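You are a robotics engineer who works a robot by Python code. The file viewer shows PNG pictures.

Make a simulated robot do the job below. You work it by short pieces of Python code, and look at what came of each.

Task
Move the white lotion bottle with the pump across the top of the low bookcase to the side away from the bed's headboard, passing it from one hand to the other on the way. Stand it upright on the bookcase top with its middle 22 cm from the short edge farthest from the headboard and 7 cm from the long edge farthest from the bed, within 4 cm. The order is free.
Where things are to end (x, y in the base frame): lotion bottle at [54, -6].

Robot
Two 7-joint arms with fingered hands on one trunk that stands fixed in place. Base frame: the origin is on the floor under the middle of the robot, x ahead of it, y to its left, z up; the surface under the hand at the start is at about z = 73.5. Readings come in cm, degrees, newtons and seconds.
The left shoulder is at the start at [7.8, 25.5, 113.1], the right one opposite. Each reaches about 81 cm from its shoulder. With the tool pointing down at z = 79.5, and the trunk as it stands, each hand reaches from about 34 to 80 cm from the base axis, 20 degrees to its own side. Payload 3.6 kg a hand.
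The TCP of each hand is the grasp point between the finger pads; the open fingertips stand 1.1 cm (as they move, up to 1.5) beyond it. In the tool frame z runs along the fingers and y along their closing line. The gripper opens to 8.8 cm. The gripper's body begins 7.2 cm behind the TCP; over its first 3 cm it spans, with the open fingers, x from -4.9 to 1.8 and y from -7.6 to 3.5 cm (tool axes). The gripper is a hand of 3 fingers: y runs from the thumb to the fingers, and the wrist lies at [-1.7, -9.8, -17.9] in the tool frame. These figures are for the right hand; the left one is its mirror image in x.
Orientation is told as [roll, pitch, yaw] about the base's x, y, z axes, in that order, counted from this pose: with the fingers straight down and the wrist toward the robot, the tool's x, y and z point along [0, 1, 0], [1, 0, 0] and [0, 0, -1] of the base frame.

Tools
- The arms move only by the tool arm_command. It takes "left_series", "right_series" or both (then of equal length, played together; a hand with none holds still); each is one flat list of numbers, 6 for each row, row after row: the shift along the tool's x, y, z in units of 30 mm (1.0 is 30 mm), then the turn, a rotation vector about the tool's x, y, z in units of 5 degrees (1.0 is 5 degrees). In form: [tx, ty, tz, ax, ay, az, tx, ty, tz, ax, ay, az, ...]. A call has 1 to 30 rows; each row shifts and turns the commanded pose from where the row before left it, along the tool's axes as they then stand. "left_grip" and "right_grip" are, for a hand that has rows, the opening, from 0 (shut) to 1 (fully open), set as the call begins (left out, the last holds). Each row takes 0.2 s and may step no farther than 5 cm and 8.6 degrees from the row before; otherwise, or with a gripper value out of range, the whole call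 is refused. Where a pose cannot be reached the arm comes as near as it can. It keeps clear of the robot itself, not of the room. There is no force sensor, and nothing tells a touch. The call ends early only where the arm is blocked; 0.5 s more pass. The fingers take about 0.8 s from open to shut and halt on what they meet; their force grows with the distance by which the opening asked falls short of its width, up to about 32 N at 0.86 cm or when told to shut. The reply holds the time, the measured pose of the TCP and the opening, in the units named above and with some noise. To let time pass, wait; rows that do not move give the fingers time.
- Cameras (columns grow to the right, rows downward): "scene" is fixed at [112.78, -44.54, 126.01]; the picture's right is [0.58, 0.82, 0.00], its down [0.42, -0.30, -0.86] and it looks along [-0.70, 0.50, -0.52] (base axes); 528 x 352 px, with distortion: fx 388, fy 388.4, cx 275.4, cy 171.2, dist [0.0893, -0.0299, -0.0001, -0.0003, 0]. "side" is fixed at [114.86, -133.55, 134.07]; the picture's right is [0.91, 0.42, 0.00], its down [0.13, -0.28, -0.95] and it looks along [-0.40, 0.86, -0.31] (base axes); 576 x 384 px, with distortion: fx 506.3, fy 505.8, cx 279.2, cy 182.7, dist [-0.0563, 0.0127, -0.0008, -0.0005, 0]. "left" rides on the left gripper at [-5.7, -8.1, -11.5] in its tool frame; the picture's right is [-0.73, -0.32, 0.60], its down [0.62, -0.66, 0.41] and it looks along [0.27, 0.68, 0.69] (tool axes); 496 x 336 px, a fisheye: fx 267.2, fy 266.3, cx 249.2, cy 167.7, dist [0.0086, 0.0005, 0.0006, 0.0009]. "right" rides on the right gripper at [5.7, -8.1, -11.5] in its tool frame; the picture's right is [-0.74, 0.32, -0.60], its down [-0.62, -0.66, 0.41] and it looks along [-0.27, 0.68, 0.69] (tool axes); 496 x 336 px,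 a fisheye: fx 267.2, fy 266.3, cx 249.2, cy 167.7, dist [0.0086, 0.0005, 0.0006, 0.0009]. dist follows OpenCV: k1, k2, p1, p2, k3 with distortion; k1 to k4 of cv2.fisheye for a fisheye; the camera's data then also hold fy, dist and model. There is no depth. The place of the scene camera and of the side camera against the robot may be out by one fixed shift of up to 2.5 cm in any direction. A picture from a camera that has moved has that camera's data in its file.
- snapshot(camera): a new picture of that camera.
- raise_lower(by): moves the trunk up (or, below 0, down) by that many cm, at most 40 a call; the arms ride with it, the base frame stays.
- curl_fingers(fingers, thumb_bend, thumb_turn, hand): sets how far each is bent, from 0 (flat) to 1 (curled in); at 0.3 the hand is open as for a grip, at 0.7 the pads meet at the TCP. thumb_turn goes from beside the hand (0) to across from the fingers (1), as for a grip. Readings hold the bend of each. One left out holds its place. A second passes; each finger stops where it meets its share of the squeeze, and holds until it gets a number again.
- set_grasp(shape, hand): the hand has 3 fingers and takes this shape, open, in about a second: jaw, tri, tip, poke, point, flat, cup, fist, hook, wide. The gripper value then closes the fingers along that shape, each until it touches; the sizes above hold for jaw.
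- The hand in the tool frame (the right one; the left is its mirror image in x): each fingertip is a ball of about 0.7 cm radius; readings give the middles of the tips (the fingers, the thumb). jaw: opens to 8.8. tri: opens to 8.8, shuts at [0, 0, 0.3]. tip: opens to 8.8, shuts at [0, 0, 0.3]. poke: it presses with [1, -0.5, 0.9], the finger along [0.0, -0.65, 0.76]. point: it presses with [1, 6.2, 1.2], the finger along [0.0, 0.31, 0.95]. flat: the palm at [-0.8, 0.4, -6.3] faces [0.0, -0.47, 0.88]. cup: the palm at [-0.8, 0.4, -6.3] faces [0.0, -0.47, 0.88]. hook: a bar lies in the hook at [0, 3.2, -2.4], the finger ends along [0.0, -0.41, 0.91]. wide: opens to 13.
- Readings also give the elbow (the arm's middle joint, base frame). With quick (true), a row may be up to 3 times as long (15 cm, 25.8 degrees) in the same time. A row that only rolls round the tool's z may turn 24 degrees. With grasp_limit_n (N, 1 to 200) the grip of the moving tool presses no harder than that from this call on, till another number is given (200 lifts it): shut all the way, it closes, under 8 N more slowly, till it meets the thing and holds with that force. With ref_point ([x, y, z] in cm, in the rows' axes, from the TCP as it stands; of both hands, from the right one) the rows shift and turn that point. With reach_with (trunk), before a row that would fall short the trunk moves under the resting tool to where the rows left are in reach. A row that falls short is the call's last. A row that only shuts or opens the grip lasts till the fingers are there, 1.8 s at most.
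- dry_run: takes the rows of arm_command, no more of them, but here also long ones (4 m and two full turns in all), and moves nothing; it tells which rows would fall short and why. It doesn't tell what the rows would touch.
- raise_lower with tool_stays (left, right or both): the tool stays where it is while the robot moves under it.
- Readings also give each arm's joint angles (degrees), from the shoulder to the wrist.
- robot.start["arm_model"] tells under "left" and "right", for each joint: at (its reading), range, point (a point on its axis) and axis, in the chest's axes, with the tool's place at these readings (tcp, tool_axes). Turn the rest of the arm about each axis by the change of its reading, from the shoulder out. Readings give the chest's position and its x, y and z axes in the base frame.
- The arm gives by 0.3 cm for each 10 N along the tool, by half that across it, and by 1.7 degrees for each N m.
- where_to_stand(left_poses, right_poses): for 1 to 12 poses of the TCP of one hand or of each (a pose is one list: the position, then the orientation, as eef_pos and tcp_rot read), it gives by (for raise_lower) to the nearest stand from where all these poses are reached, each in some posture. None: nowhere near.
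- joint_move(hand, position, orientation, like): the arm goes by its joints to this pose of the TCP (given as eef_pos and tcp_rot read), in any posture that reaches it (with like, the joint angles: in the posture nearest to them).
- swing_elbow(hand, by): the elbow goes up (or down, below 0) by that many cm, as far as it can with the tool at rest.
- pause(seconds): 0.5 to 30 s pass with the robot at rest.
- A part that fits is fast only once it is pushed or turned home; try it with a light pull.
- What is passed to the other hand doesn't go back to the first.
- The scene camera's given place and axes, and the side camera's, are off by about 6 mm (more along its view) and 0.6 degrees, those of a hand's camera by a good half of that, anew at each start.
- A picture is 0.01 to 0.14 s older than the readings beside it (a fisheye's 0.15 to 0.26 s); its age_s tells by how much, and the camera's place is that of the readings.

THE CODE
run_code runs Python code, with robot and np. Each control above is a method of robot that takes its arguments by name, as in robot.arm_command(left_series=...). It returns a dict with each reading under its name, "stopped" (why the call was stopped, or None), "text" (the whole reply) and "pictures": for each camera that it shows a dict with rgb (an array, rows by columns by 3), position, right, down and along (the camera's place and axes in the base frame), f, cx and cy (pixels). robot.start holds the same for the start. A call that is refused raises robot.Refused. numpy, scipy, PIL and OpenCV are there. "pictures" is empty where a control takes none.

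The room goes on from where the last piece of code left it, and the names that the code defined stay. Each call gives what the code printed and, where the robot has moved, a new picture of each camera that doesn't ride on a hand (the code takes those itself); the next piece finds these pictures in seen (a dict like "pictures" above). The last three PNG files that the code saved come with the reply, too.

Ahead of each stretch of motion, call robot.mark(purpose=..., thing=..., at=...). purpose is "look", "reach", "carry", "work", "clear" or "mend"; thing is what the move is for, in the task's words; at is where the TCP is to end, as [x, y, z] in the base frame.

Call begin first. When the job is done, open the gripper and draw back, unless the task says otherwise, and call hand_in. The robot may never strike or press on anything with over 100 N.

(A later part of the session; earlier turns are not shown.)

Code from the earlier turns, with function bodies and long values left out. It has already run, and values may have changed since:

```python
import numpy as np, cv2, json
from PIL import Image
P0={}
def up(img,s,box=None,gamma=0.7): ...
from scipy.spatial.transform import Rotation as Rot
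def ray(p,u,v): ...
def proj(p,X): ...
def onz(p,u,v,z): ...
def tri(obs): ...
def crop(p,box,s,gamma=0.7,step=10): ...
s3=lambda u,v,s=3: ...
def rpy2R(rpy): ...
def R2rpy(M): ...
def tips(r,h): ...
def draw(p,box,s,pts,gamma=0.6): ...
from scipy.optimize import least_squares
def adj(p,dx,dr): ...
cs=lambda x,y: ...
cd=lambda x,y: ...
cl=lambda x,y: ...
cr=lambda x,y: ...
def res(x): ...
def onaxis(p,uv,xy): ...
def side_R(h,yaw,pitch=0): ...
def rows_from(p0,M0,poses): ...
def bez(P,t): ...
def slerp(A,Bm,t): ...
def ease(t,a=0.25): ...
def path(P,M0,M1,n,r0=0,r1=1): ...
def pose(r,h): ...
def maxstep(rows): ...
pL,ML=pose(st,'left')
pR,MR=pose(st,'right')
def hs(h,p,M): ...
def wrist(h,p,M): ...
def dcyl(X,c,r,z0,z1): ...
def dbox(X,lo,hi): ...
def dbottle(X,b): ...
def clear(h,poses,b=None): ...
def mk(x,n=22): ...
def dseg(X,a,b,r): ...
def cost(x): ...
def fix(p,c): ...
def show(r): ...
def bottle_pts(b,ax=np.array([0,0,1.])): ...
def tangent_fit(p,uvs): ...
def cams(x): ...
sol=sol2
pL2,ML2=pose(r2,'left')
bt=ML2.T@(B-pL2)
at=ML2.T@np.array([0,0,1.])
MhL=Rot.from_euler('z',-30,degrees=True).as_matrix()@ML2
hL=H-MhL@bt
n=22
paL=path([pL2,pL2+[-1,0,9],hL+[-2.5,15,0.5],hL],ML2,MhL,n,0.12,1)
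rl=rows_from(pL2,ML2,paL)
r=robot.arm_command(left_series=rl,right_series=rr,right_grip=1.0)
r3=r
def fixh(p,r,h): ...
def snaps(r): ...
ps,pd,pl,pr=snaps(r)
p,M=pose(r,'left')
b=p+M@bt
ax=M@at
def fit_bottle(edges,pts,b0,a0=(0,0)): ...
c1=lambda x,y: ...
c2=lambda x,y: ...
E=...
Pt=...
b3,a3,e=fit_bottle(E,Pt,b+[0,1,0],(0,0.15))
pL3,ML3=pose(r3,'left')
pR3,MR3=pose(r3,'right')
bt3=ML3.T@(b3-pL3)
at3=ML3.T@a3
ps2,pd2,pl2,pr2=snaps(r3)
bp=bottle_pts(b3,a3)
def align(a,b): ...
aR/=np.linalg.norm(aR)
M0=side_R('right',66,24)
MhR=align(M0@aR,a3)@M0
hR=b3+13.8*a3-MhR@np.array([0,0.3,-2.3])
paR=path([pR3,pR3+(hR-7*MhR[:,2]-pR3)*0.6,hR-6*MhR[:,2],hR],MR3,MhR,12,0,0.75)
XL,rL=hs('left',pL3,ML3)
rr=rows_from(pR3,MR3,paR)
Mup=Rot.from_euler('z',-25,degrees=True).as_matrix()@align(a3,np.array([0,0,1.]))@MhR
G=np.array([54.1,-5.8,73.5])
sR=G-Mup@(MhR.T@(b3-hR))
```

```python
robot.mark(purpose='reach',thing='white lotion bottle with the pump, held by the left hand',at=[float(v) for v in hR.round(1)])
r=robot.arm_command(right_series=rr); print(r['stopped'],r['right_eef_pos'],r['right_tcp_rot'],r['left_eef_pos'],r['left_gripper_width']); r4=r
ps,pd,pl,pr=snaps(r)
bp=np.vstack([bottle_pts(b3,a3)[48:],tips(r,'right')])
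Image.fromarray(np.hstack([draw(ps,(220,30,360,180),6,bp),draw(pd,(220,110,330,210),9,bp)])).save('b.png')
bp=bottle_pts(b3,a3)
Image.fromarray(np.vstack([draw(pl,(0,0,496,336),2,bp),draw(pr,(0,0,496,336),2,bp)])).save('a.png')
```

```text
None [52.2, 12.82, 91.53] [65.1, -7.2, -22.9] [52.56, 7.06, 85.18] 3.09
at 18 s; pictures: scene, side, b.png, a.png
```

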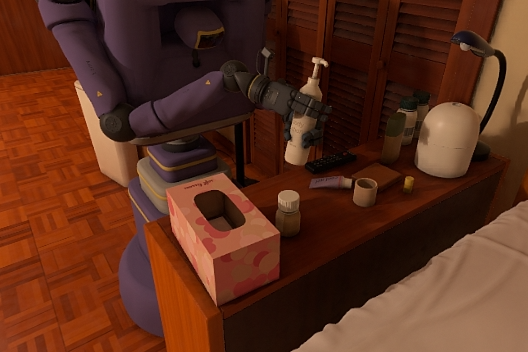

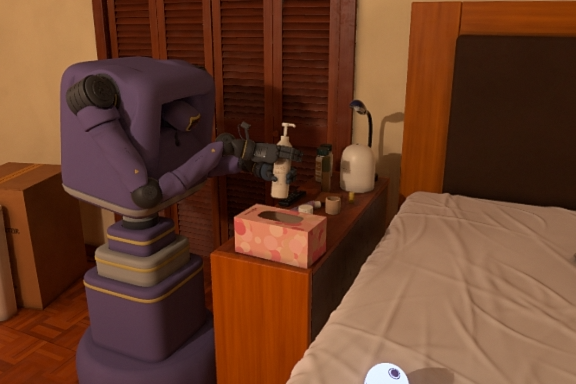

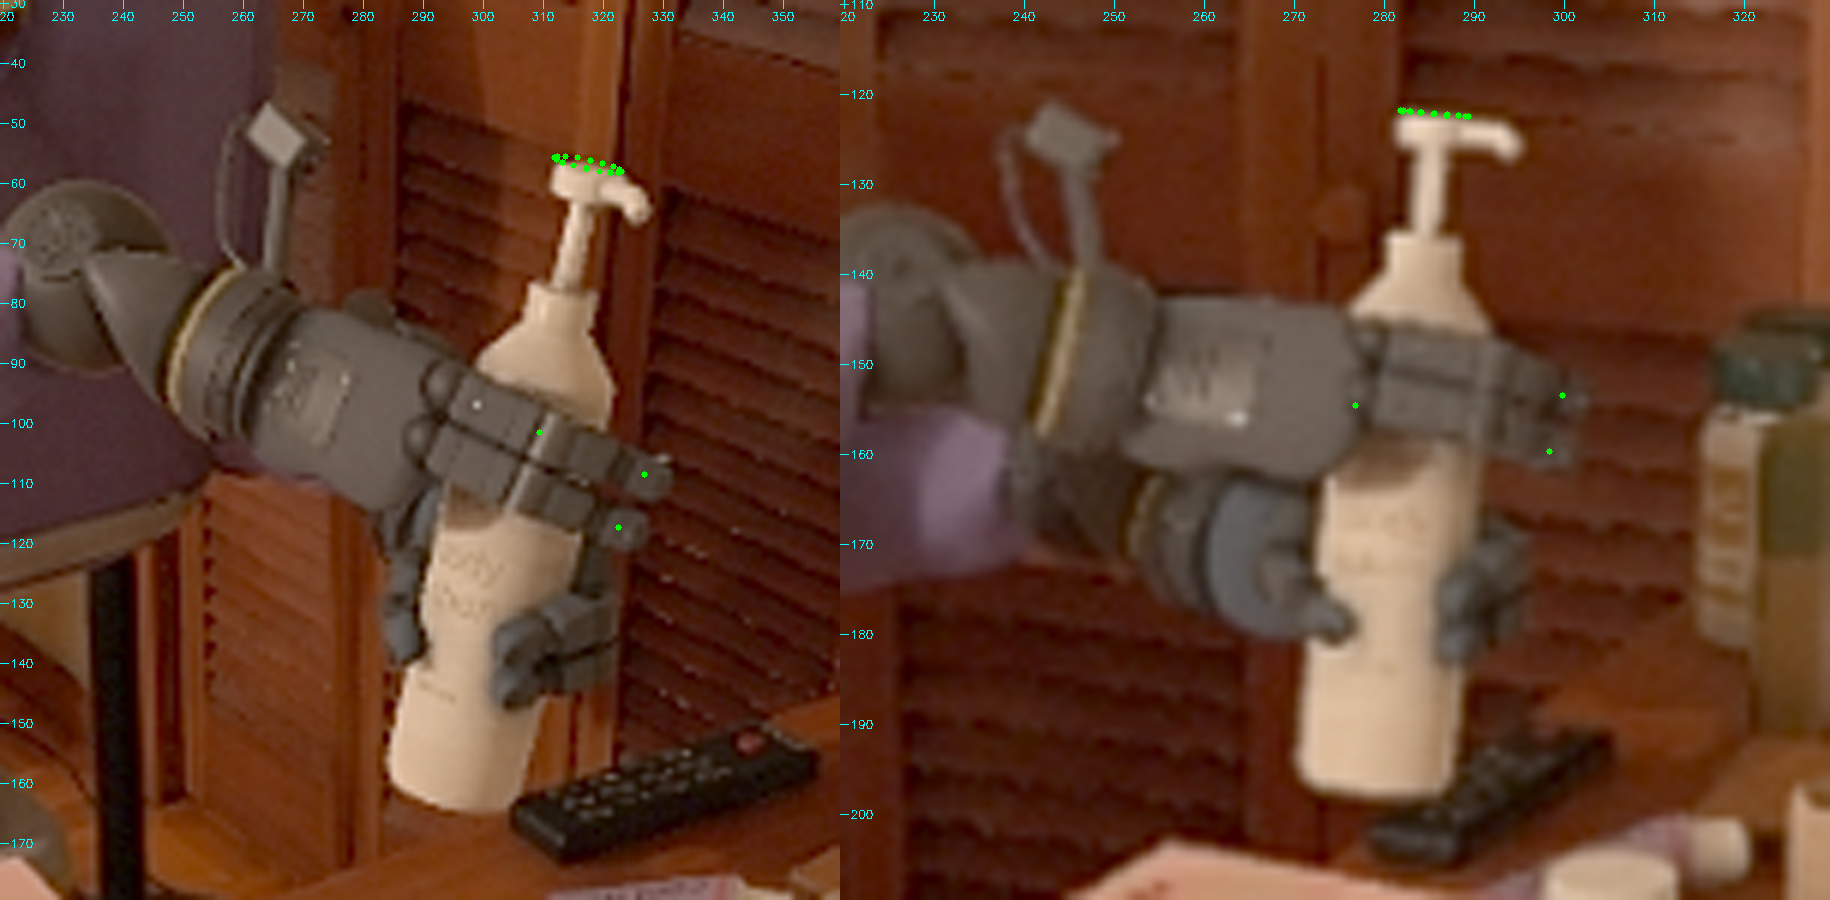

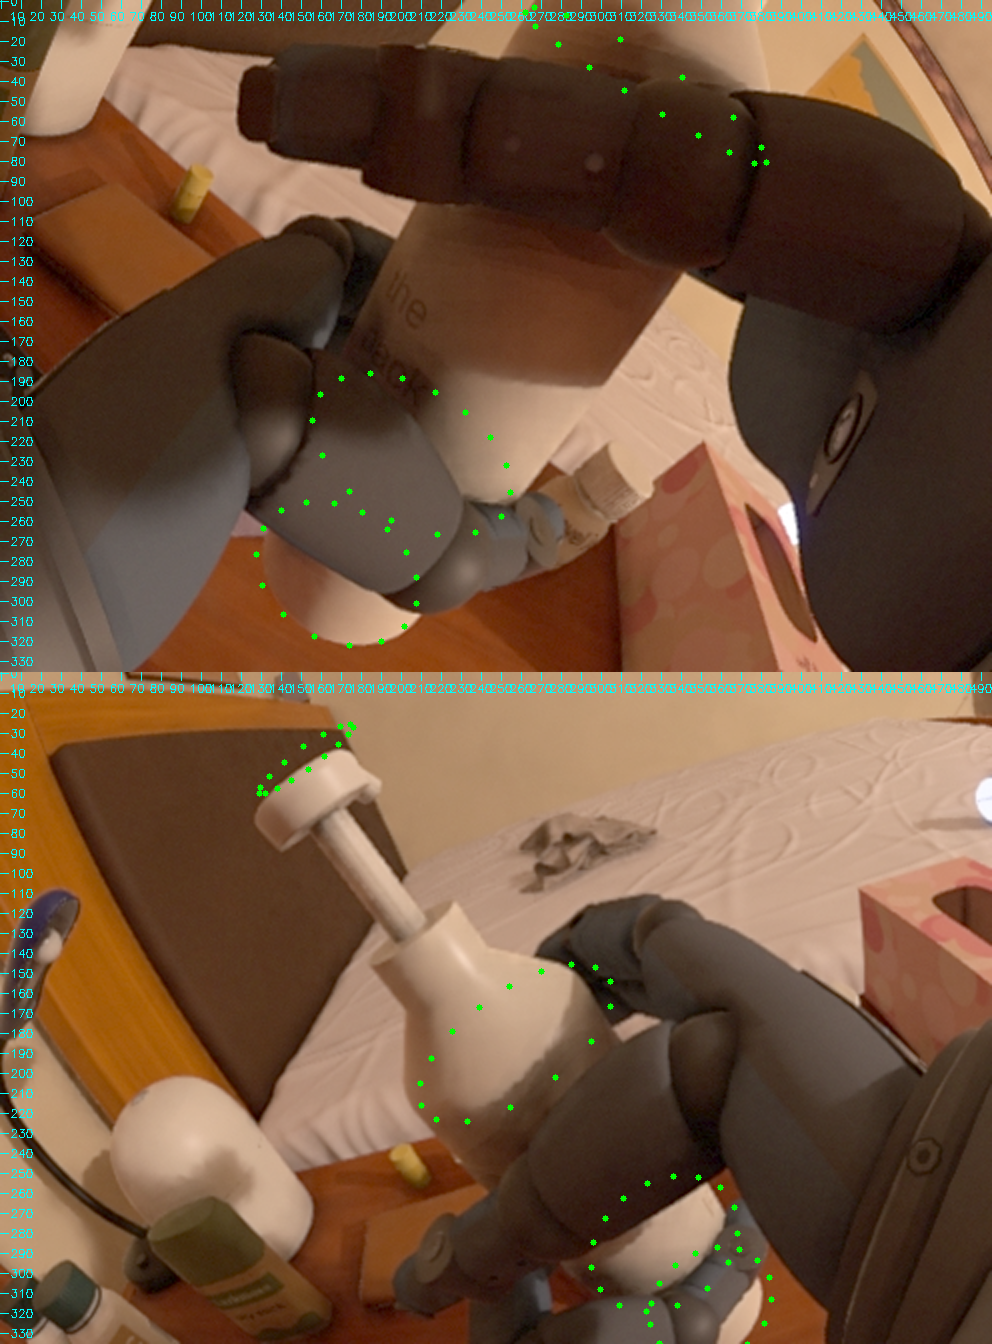

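```python
r=robot.arm_command(right_series=[0.]*6,right_grip=0.0,grasp_limit_n=25); show(r); r5=r
ps,pd,pl,pr=snaps(r)
bp=np.vstack([bottle_pts(b3,a3)[48:],tips(r,'right')])
Image.fromarray(np.hstack([draw(ps,(220,30,360,180),6,bp),draw(pd,(220,110,330,210),9,bp)])).save('b.png')
bp=bottle_pts(b3,a3)
Image.fromarray(np.vstack([draw(pl,(0,0,496,336),2,bp),draw(pr,(0,0,496,336),2,bp)])).save('a.png')
```

```text
stopped None
time_s: 19.9
left_eef_pos: [52.53, 7.07, 85.2]
left_tcp_rot: [-82.3, 0.4, 30.4]
left_gripper_width: 3.08
left_shape: jaw
left_bend: [0.59, 0.52, 1.0]
left_fingertips: [[-1.0, 2.0, 0.18], [0.99, 1.94, 0.24], [0.06, -2.06, 0.1]]
left_joint angles: [1.7, -1.6, -13.4, 111.2, 23.0, -23.2, 60.1]
left_elbow: [6.82, 23.7, 81.89]
right_eef_pos: [52.22, 12.78, 91.53]
right_tcp_rot: [65.1, -7.3, -22.9]
right_gripper_width: 3.46
right_shape: jaw
right_bend: [0.56, 0.51, 1.0]
right_fingertips: [[1.05, 2.21, 0.38], [-1.04, 2.22, 0.42], [0.06, -3.05, 0.28]]
right_joint angles: [34.3, -1.2, -55.2, 102.6, -23.0, -55.4, 109.8]
right_elbow: [22.72, -22.18, 85.64]
right joints allow a turn about the tool's z of: [20.0, -350.0]
trunk travel left (down, up): [-27.5, 48.2]
chest position: [6.19, -0.0, 113.29]
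chest axes: [[0.9881, -0.0001, -0.1538], [0.0, 1.0, -0.0004], [0.1538, 0.0004, 0.9881]]
at 20 s; pictures: scene, side, b.png, a.png
```

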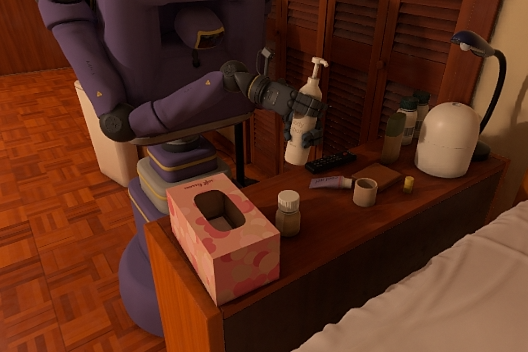

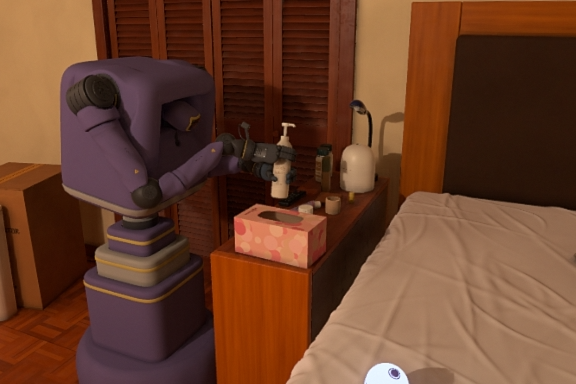

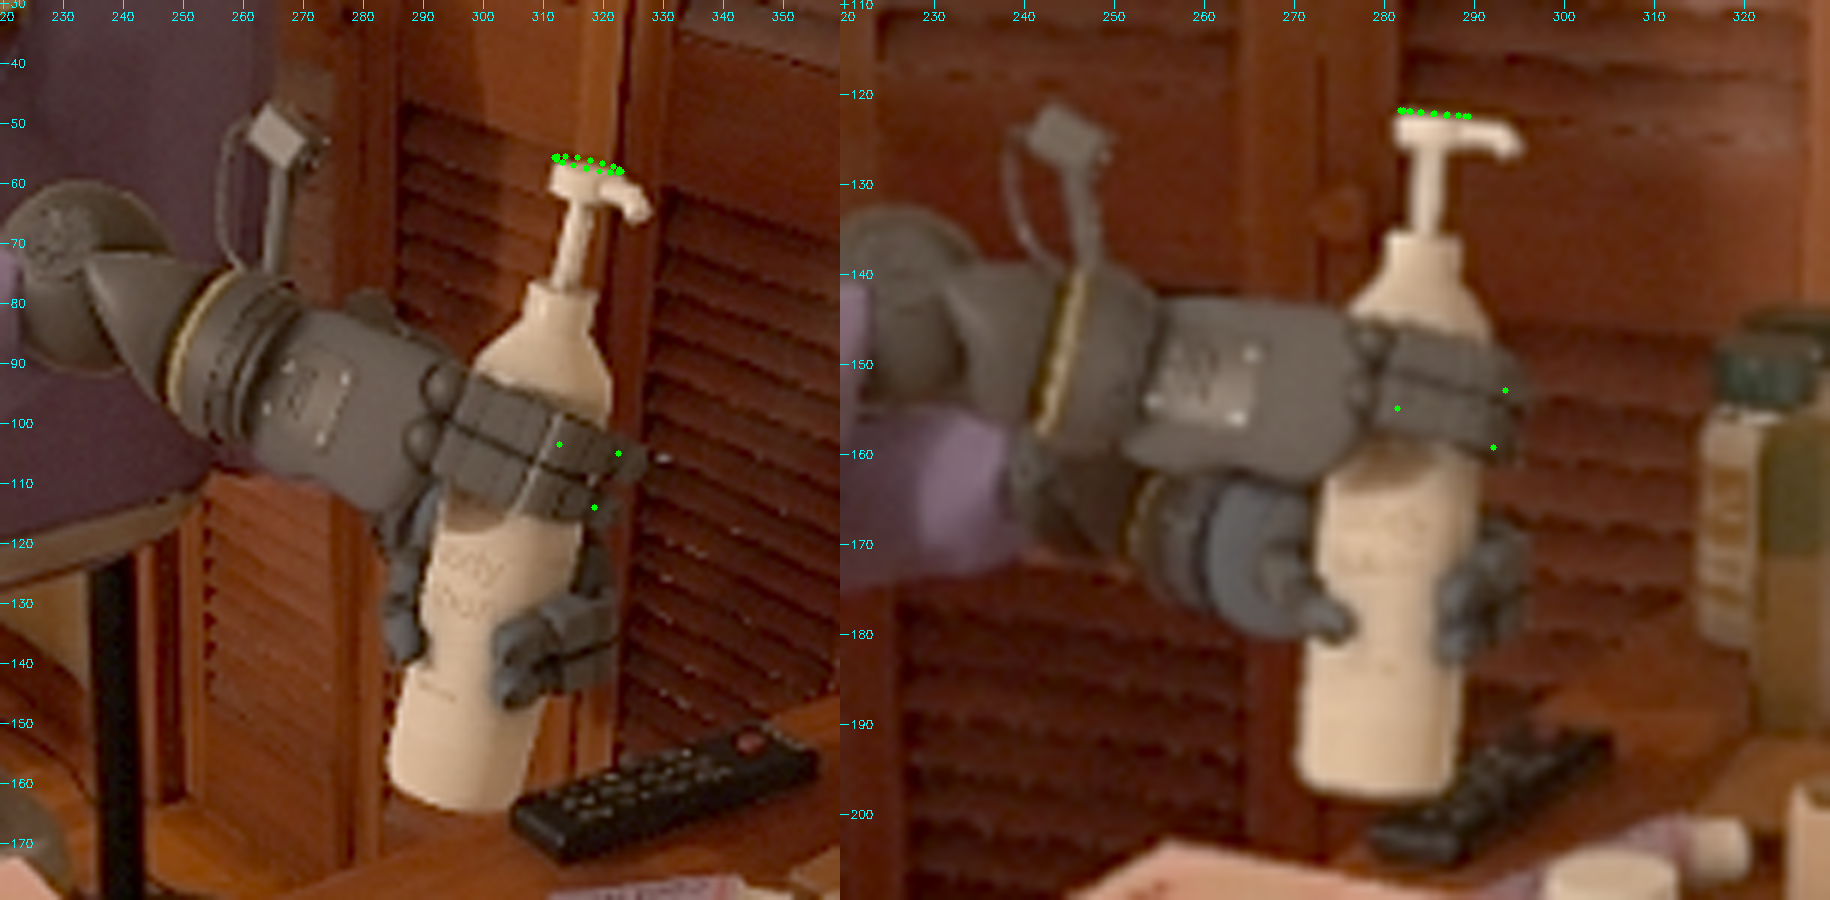

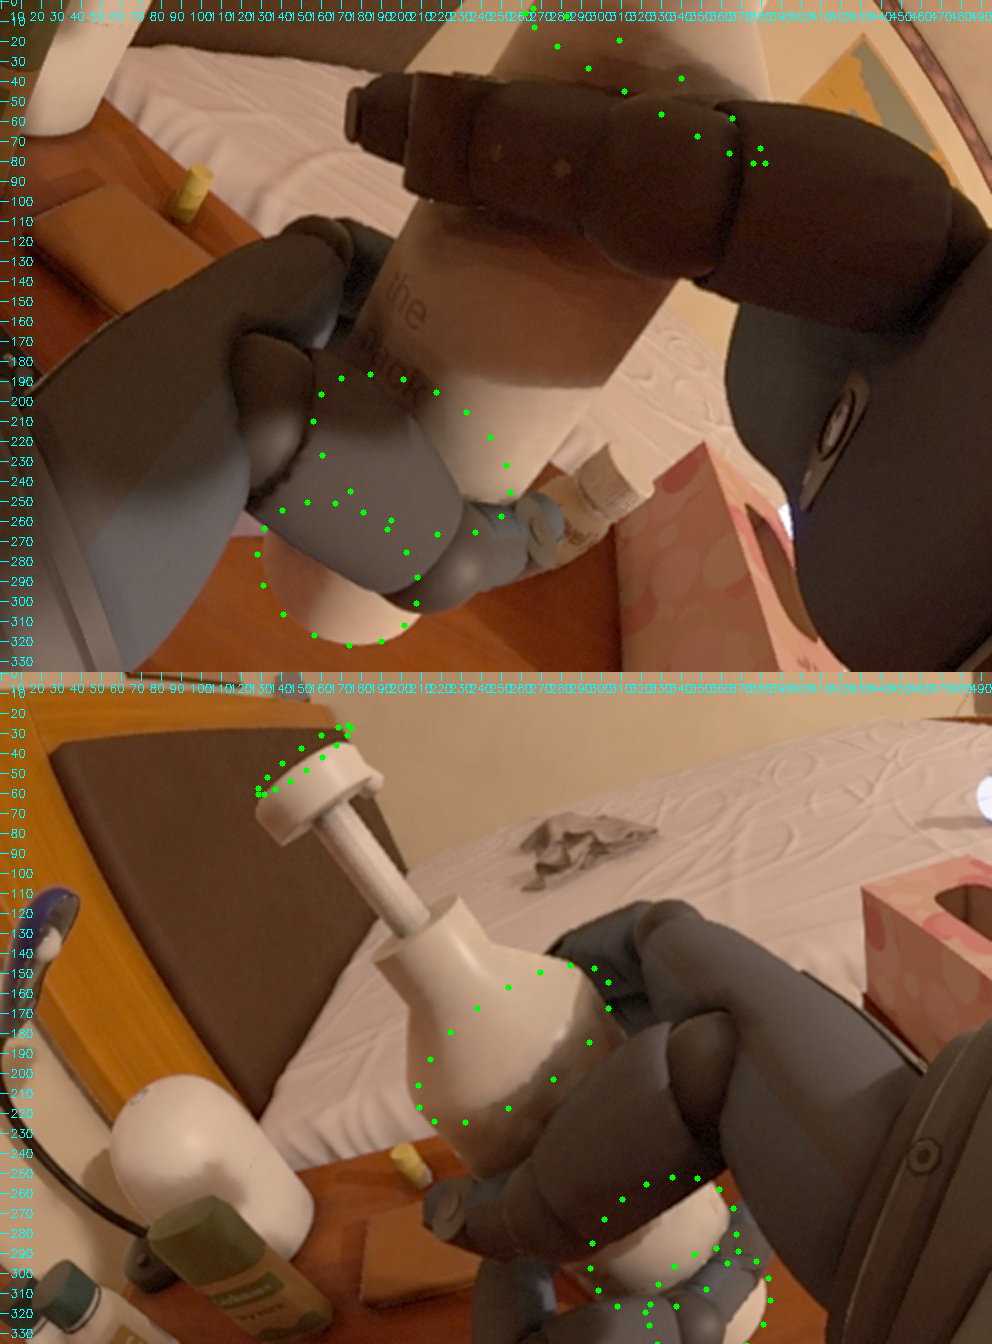

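```python
pL5,ML5=pose(r5,'left'); pR5,MR5=pose(r5,'right')
zh=ML5[:,2].copy(); zh[2]=0; zh/=np.linalg.norm(zh)
endL=pL5-13*zh+[0,1.5,0]
paL=path([pL5,pL5-6*zh+[0,0,-0.3],endL],ML5,ML5,9)
XR,rR=hs('right',pR5,MR5); g=[]
for p,M in [(pL5,ML5)]+paL:
    XL,rL=hs('left',p,M); g.append(((np.linalg.norm(XL[:,None]-XR,axis=2)-rL[:,None]-rR).min().round(1),(dseg(XL,b3,b3+16*a3,2.75)-rL).min().round(1)))
print([(float(a),float(b)) for a,b in g],clear('left',paL),endL)
rl=rows_from(pL5,ML5,paL); d=robot.dry_run(left_series=rl); print(d['text'])
if 'every row is in reach' in d['text'] and min(a for a,b in g)>0.8:
    robot.mark(purpose='clear',thing='white lotion bottle with the pump, now in the right hand',at=[float(v) for v in endL.round(1)])
    r=robot.arm_command(left_series=[0.]*6,left_grip=1.0); print(r['stopped'],r['left_gripper_width'],r['right_gripper_width'])
    if r['left_gripper_width']>8 and r['right_gripper_width']>2.2:
        r=robot.arm_command(left_series=rl)
    show(r); r6=r
    ps,pd,pl,pr=snaps(r)
    bp=bottle_pts(b3,a3)
    Image.fromarray(np.hstack([draw(ps,(220,30,360,180),6,bp),draw(pd,(220,110,330,210),9,bp)])).save('b.png')
    Image.fromarray(draw(pl,(0,0,496,336),3,bp)).save('a.png')
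    Image.fromarray(draw(pr,(0,0,496,336),3,bp)).save('c.png')
```

```text
[(1.6, 0.4), (1.6, 0.7), (1.9, 0.8), (2.5, 1.1), (3.3, 1.7), (4.5, 3.0), (5.2, 4.7), (5.8, 6.6), (6.4, 8.1), (6.7, 8.6)] {'green': 9.1, 'case': 8.5, 'remote': 6.8, 'trunk': 7.2, 'nozzle': 10.2} [45.96214768 19.78888211 85.2       ]
every row is in reach
left fingertips at the last pose, as now bent (base frame): [[47.9, 20.5, 86.3], [47.8, 20.8, 84.3], [44.2, 18.7, 85.3]]
None 8.8 0.0
stopped None
time_s: 21.8
left_eef_pos: [52.54, 7.1, 85.31]
left_tcp_rot: [-82.2, 0.4, 30.3]
left_gripper_width: 8.8
left_shape: jaw
left_bend: [0.3, 0.34, 0.97]
left_fingertips: [[-0.95, 5.14, 0.27], [1.01, 5.14, 0.42], [-0.03, -5.29, 0.1]]
left_joint angles: [1.8, -1.7, -13.4, 111.0, 22.9, -23.3, 60.0]
left_elbow: [7.08, 23.82, 81.78]
right_eef_pos: [52.18, 12.79, 91.54]
right_tcp_rot: [65.1, -7.2, -22.9]
right_gripper_width: 0.0
right_shape: jaw
right_bend: [0.72, 0.71, 1.0]
right_fingertips: [[0.99, 0.34, 0.32], [-1.03, 0.3, 0.33], [0.05, -0.6, 0.25]]
right_joint angles: [34.3, -1.2, -55.2, 102.6, -22.9, -55.5, 109.8]
right_elbow: [22.72, -22.18, 85.64]
left joints allow a turn about the tool's z of: [300.0, 0.0]
trunk travel left (down, up): [-27.5, 48.2]
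chest position: [6.16, -0.0, 113.29]
chest axes: [[0.9881, 0.0, -0.1535], [0.0, 1.0, -0.0004], [0.1535, 0.0004, 0.9881]]
at 22 s; pictures: scene, side, b.png, a.png, c.png
```

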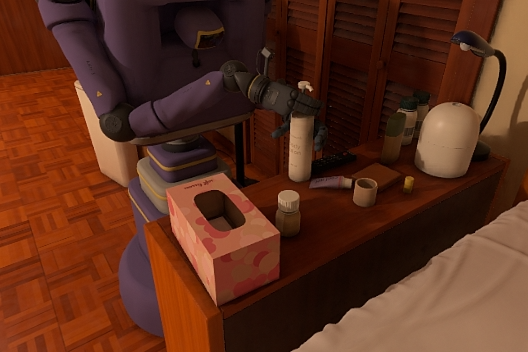

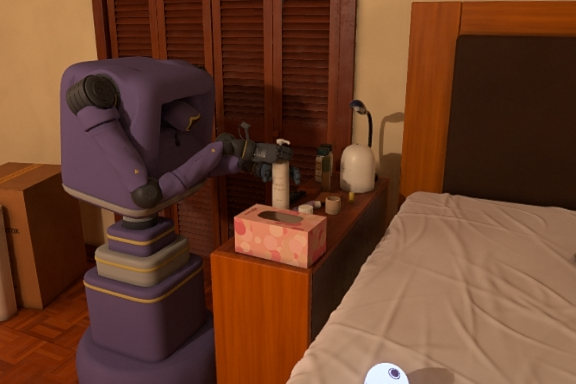

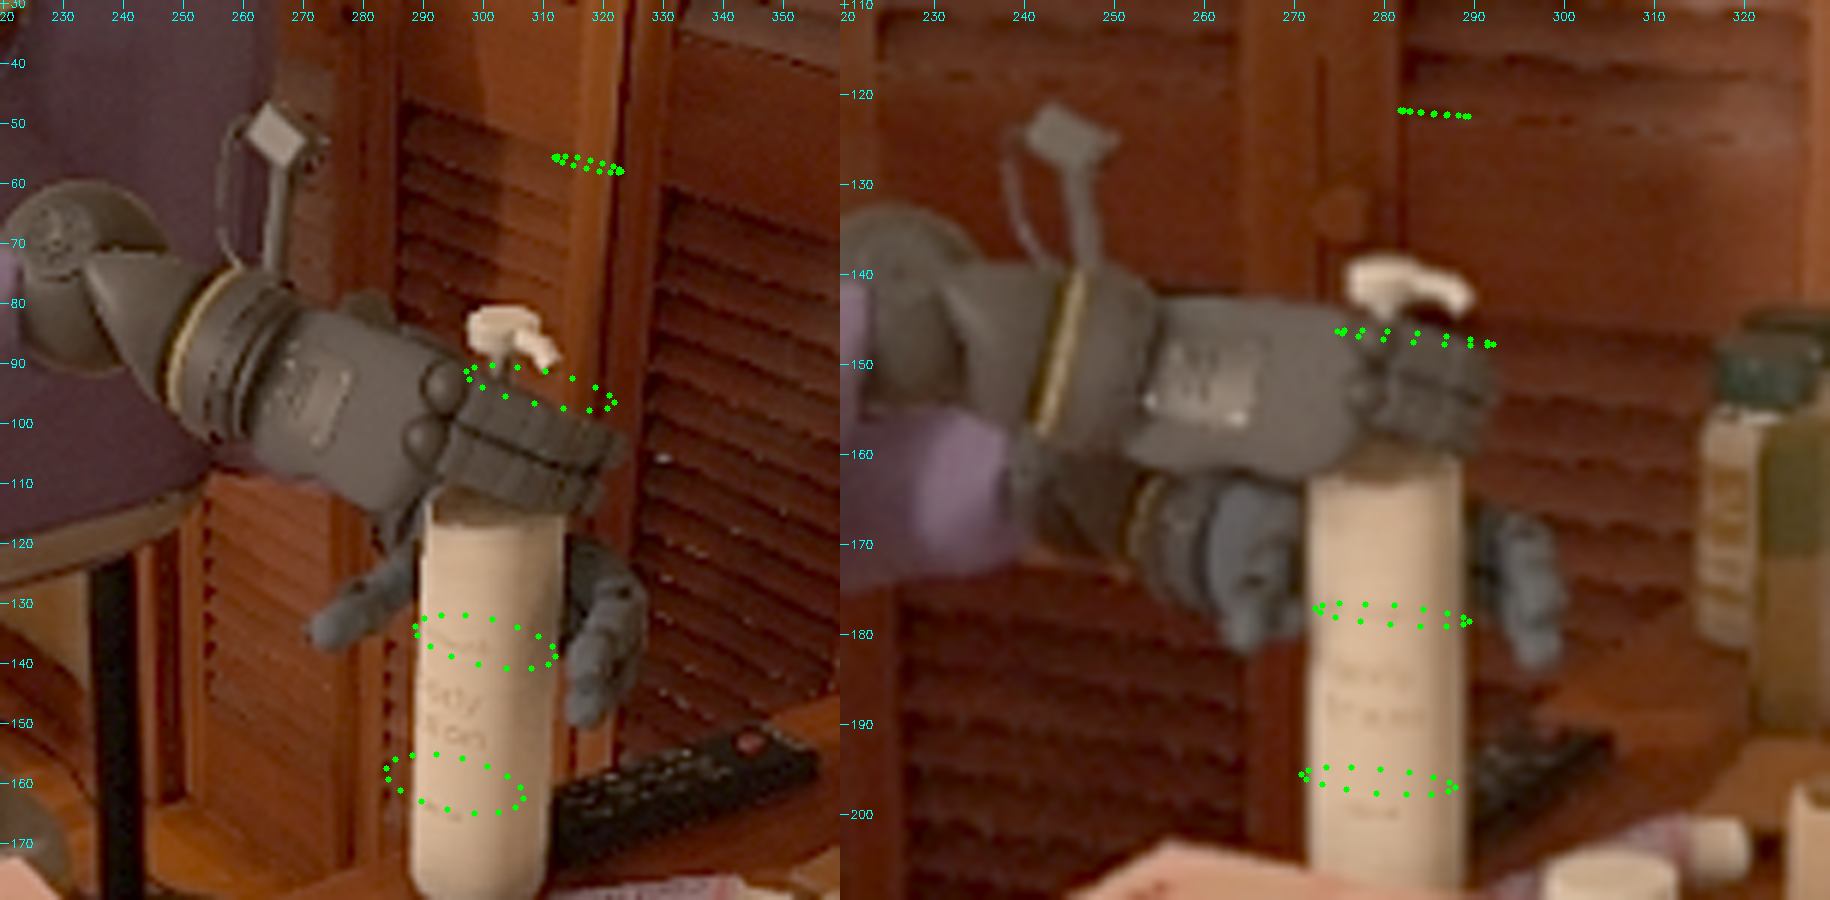

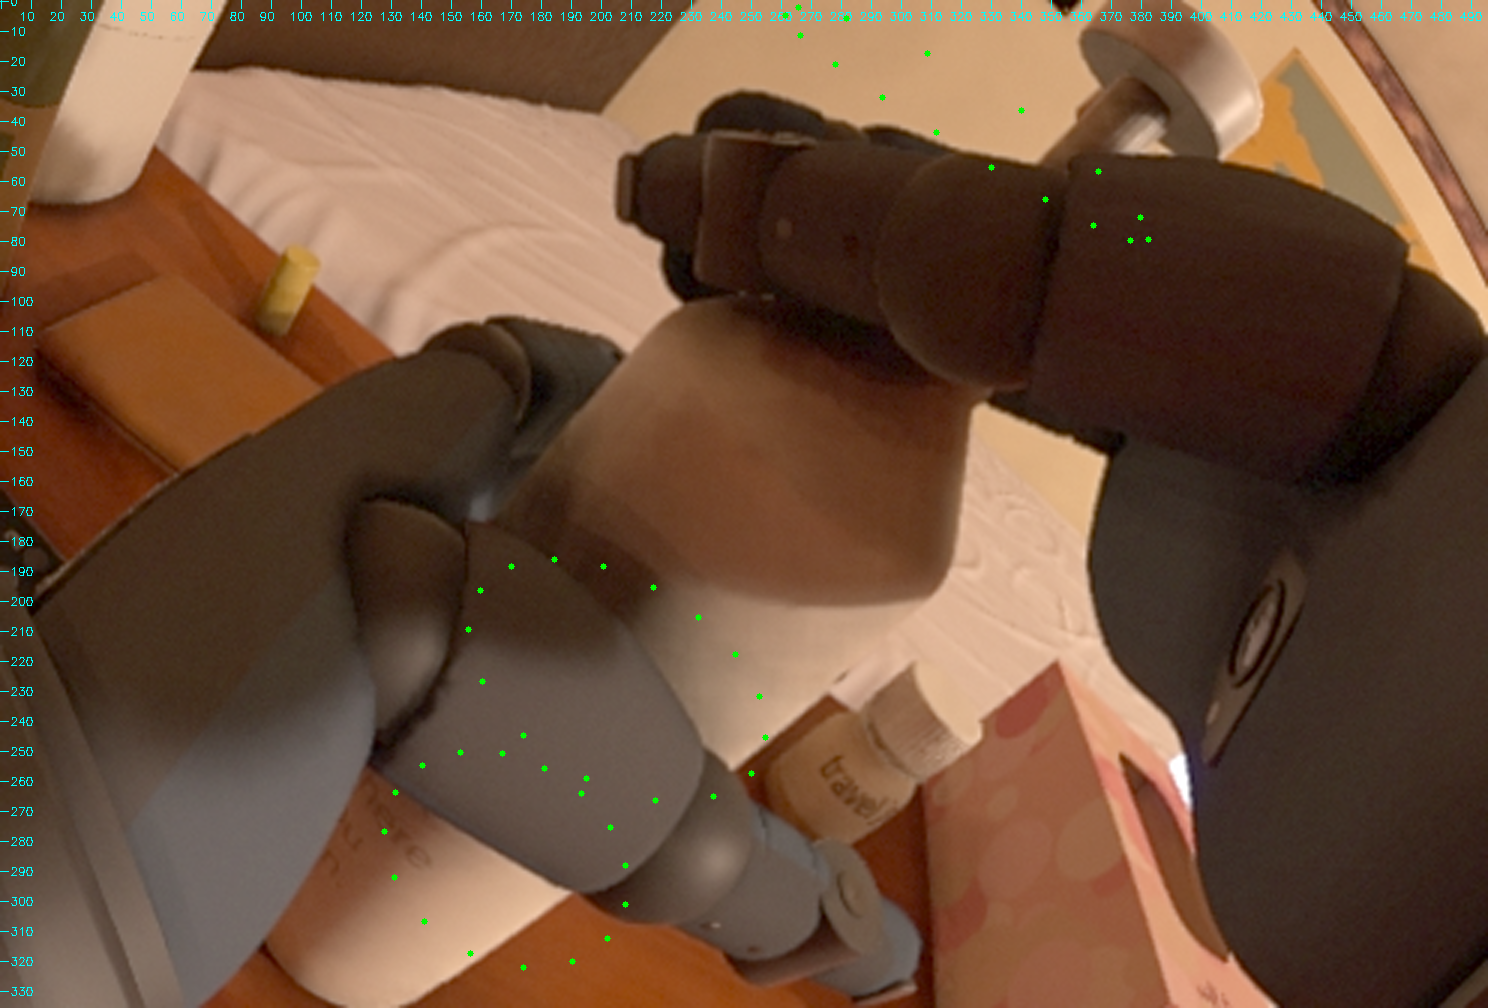

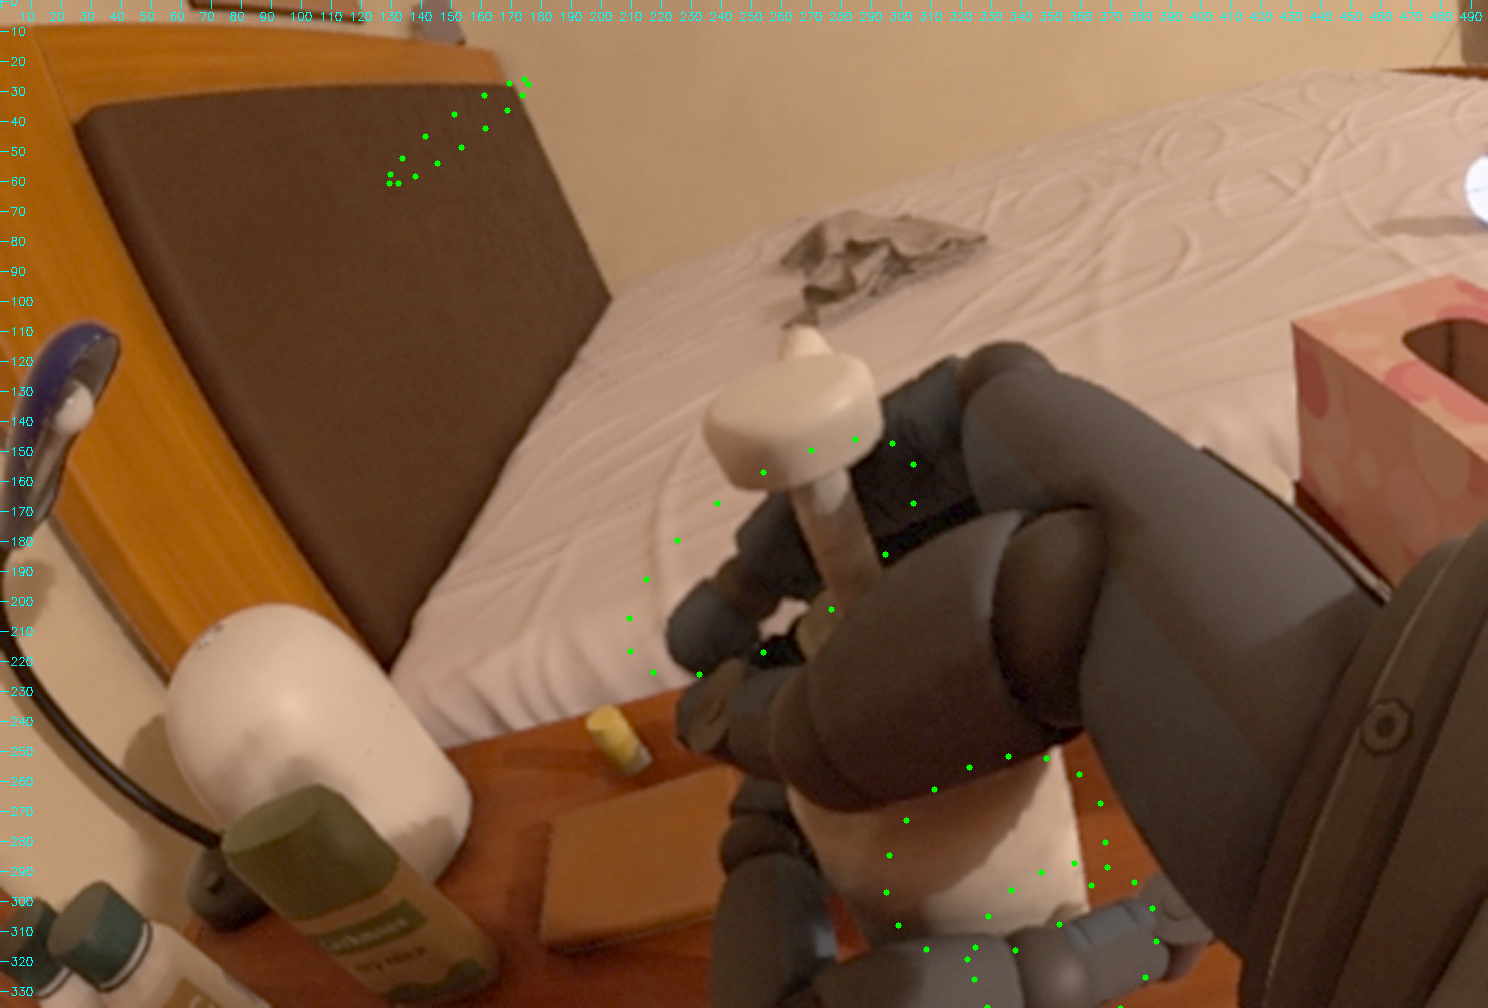

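```python
ps,pd,pl,pr=snaps(r6)
E=[(ps,c1(*u),2.75,1) for u in [(424,520),(418,680),(411,860),(565,520),(555,690),(544,860)]]+[(pd,c2(*u),2.75,1) for u in [(1309,490),(1309,680),(1310,850),(1464,490),(1466,690),(1466,830)]]
E+=[(pl,s3(*u),2.75,1) for u in [(900,640),(750,760),(540,910),(315,835),(275,905)]]+[(pr,s3(*u),2.75,1) for u in [(830,875),(1075,830),(1085,900)]]
Pt=[(ps,c1(504,315),23.6,1),(pd,c2(1383,262),23.6,1),(pr,s3(785,390),23.6,1)]
b6,a6,e=fit_bottle(E,Pt,[51.7,9,73.5]); print(b6,a6,np.degrees(np.arccos(a6[2])),e)
pL6,ML6=pose(r6,'left'); pR6,MR6=pose(r6,'right')
for h,p,M in [('L',pL6,ML6),('R',pR6,MR6)]:
    b_=M.T@(b6-p); a_=M.T@a6; print(h,a_.round(2),(b_+a_*(-b_[0]/a_[0])).round(2),(-b_[0]/a_[0]).round(2))
bp=bottle_pts(b6,a6)
Image.fromarray(np.hstack([crop(P0['scene'],(270,130,390,215),7),crop(ps,(270,130,390,215),7)])).save('a.png')
Image.fromarray(np.hstack([draw(ps,(220,50,360,200),6,bp),draw(pd,(220,120,330,220),9,bp)])).save('b.png')
Image.fromarray(np.vstack([draw(pl,(0,0,496,336),2,bp),draw(pr,(0,0,496,336),2,bp)])).save('c.png')
```

```text
[51.62753798  9.28992666 73.67401006] [-0.03749651  0.04063467  0.99847025] 3.1695939070800048 [-0.09 -0.15 -0.22 -0.14 -0.02  0.07 -0.03  0.13  0.24  0.02 -0.01 -0.09
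  0.06 -0.02 -0.25 -0.36 -0.41  0.05 -0.37 -0.53  0.07  0.13  0.1  -0.04
 -0.05 -0.14 -0.03  0.4   0.02]
L [-0.98 -0.02 -0.19] [ 0.    0.17 -3.03] 12.06
R [ 0.91  0.08 -0.4 ] [ 0.    0.06 -3.31] 19.28
at 22 s; pictures: a.png, b.png, c.png
```

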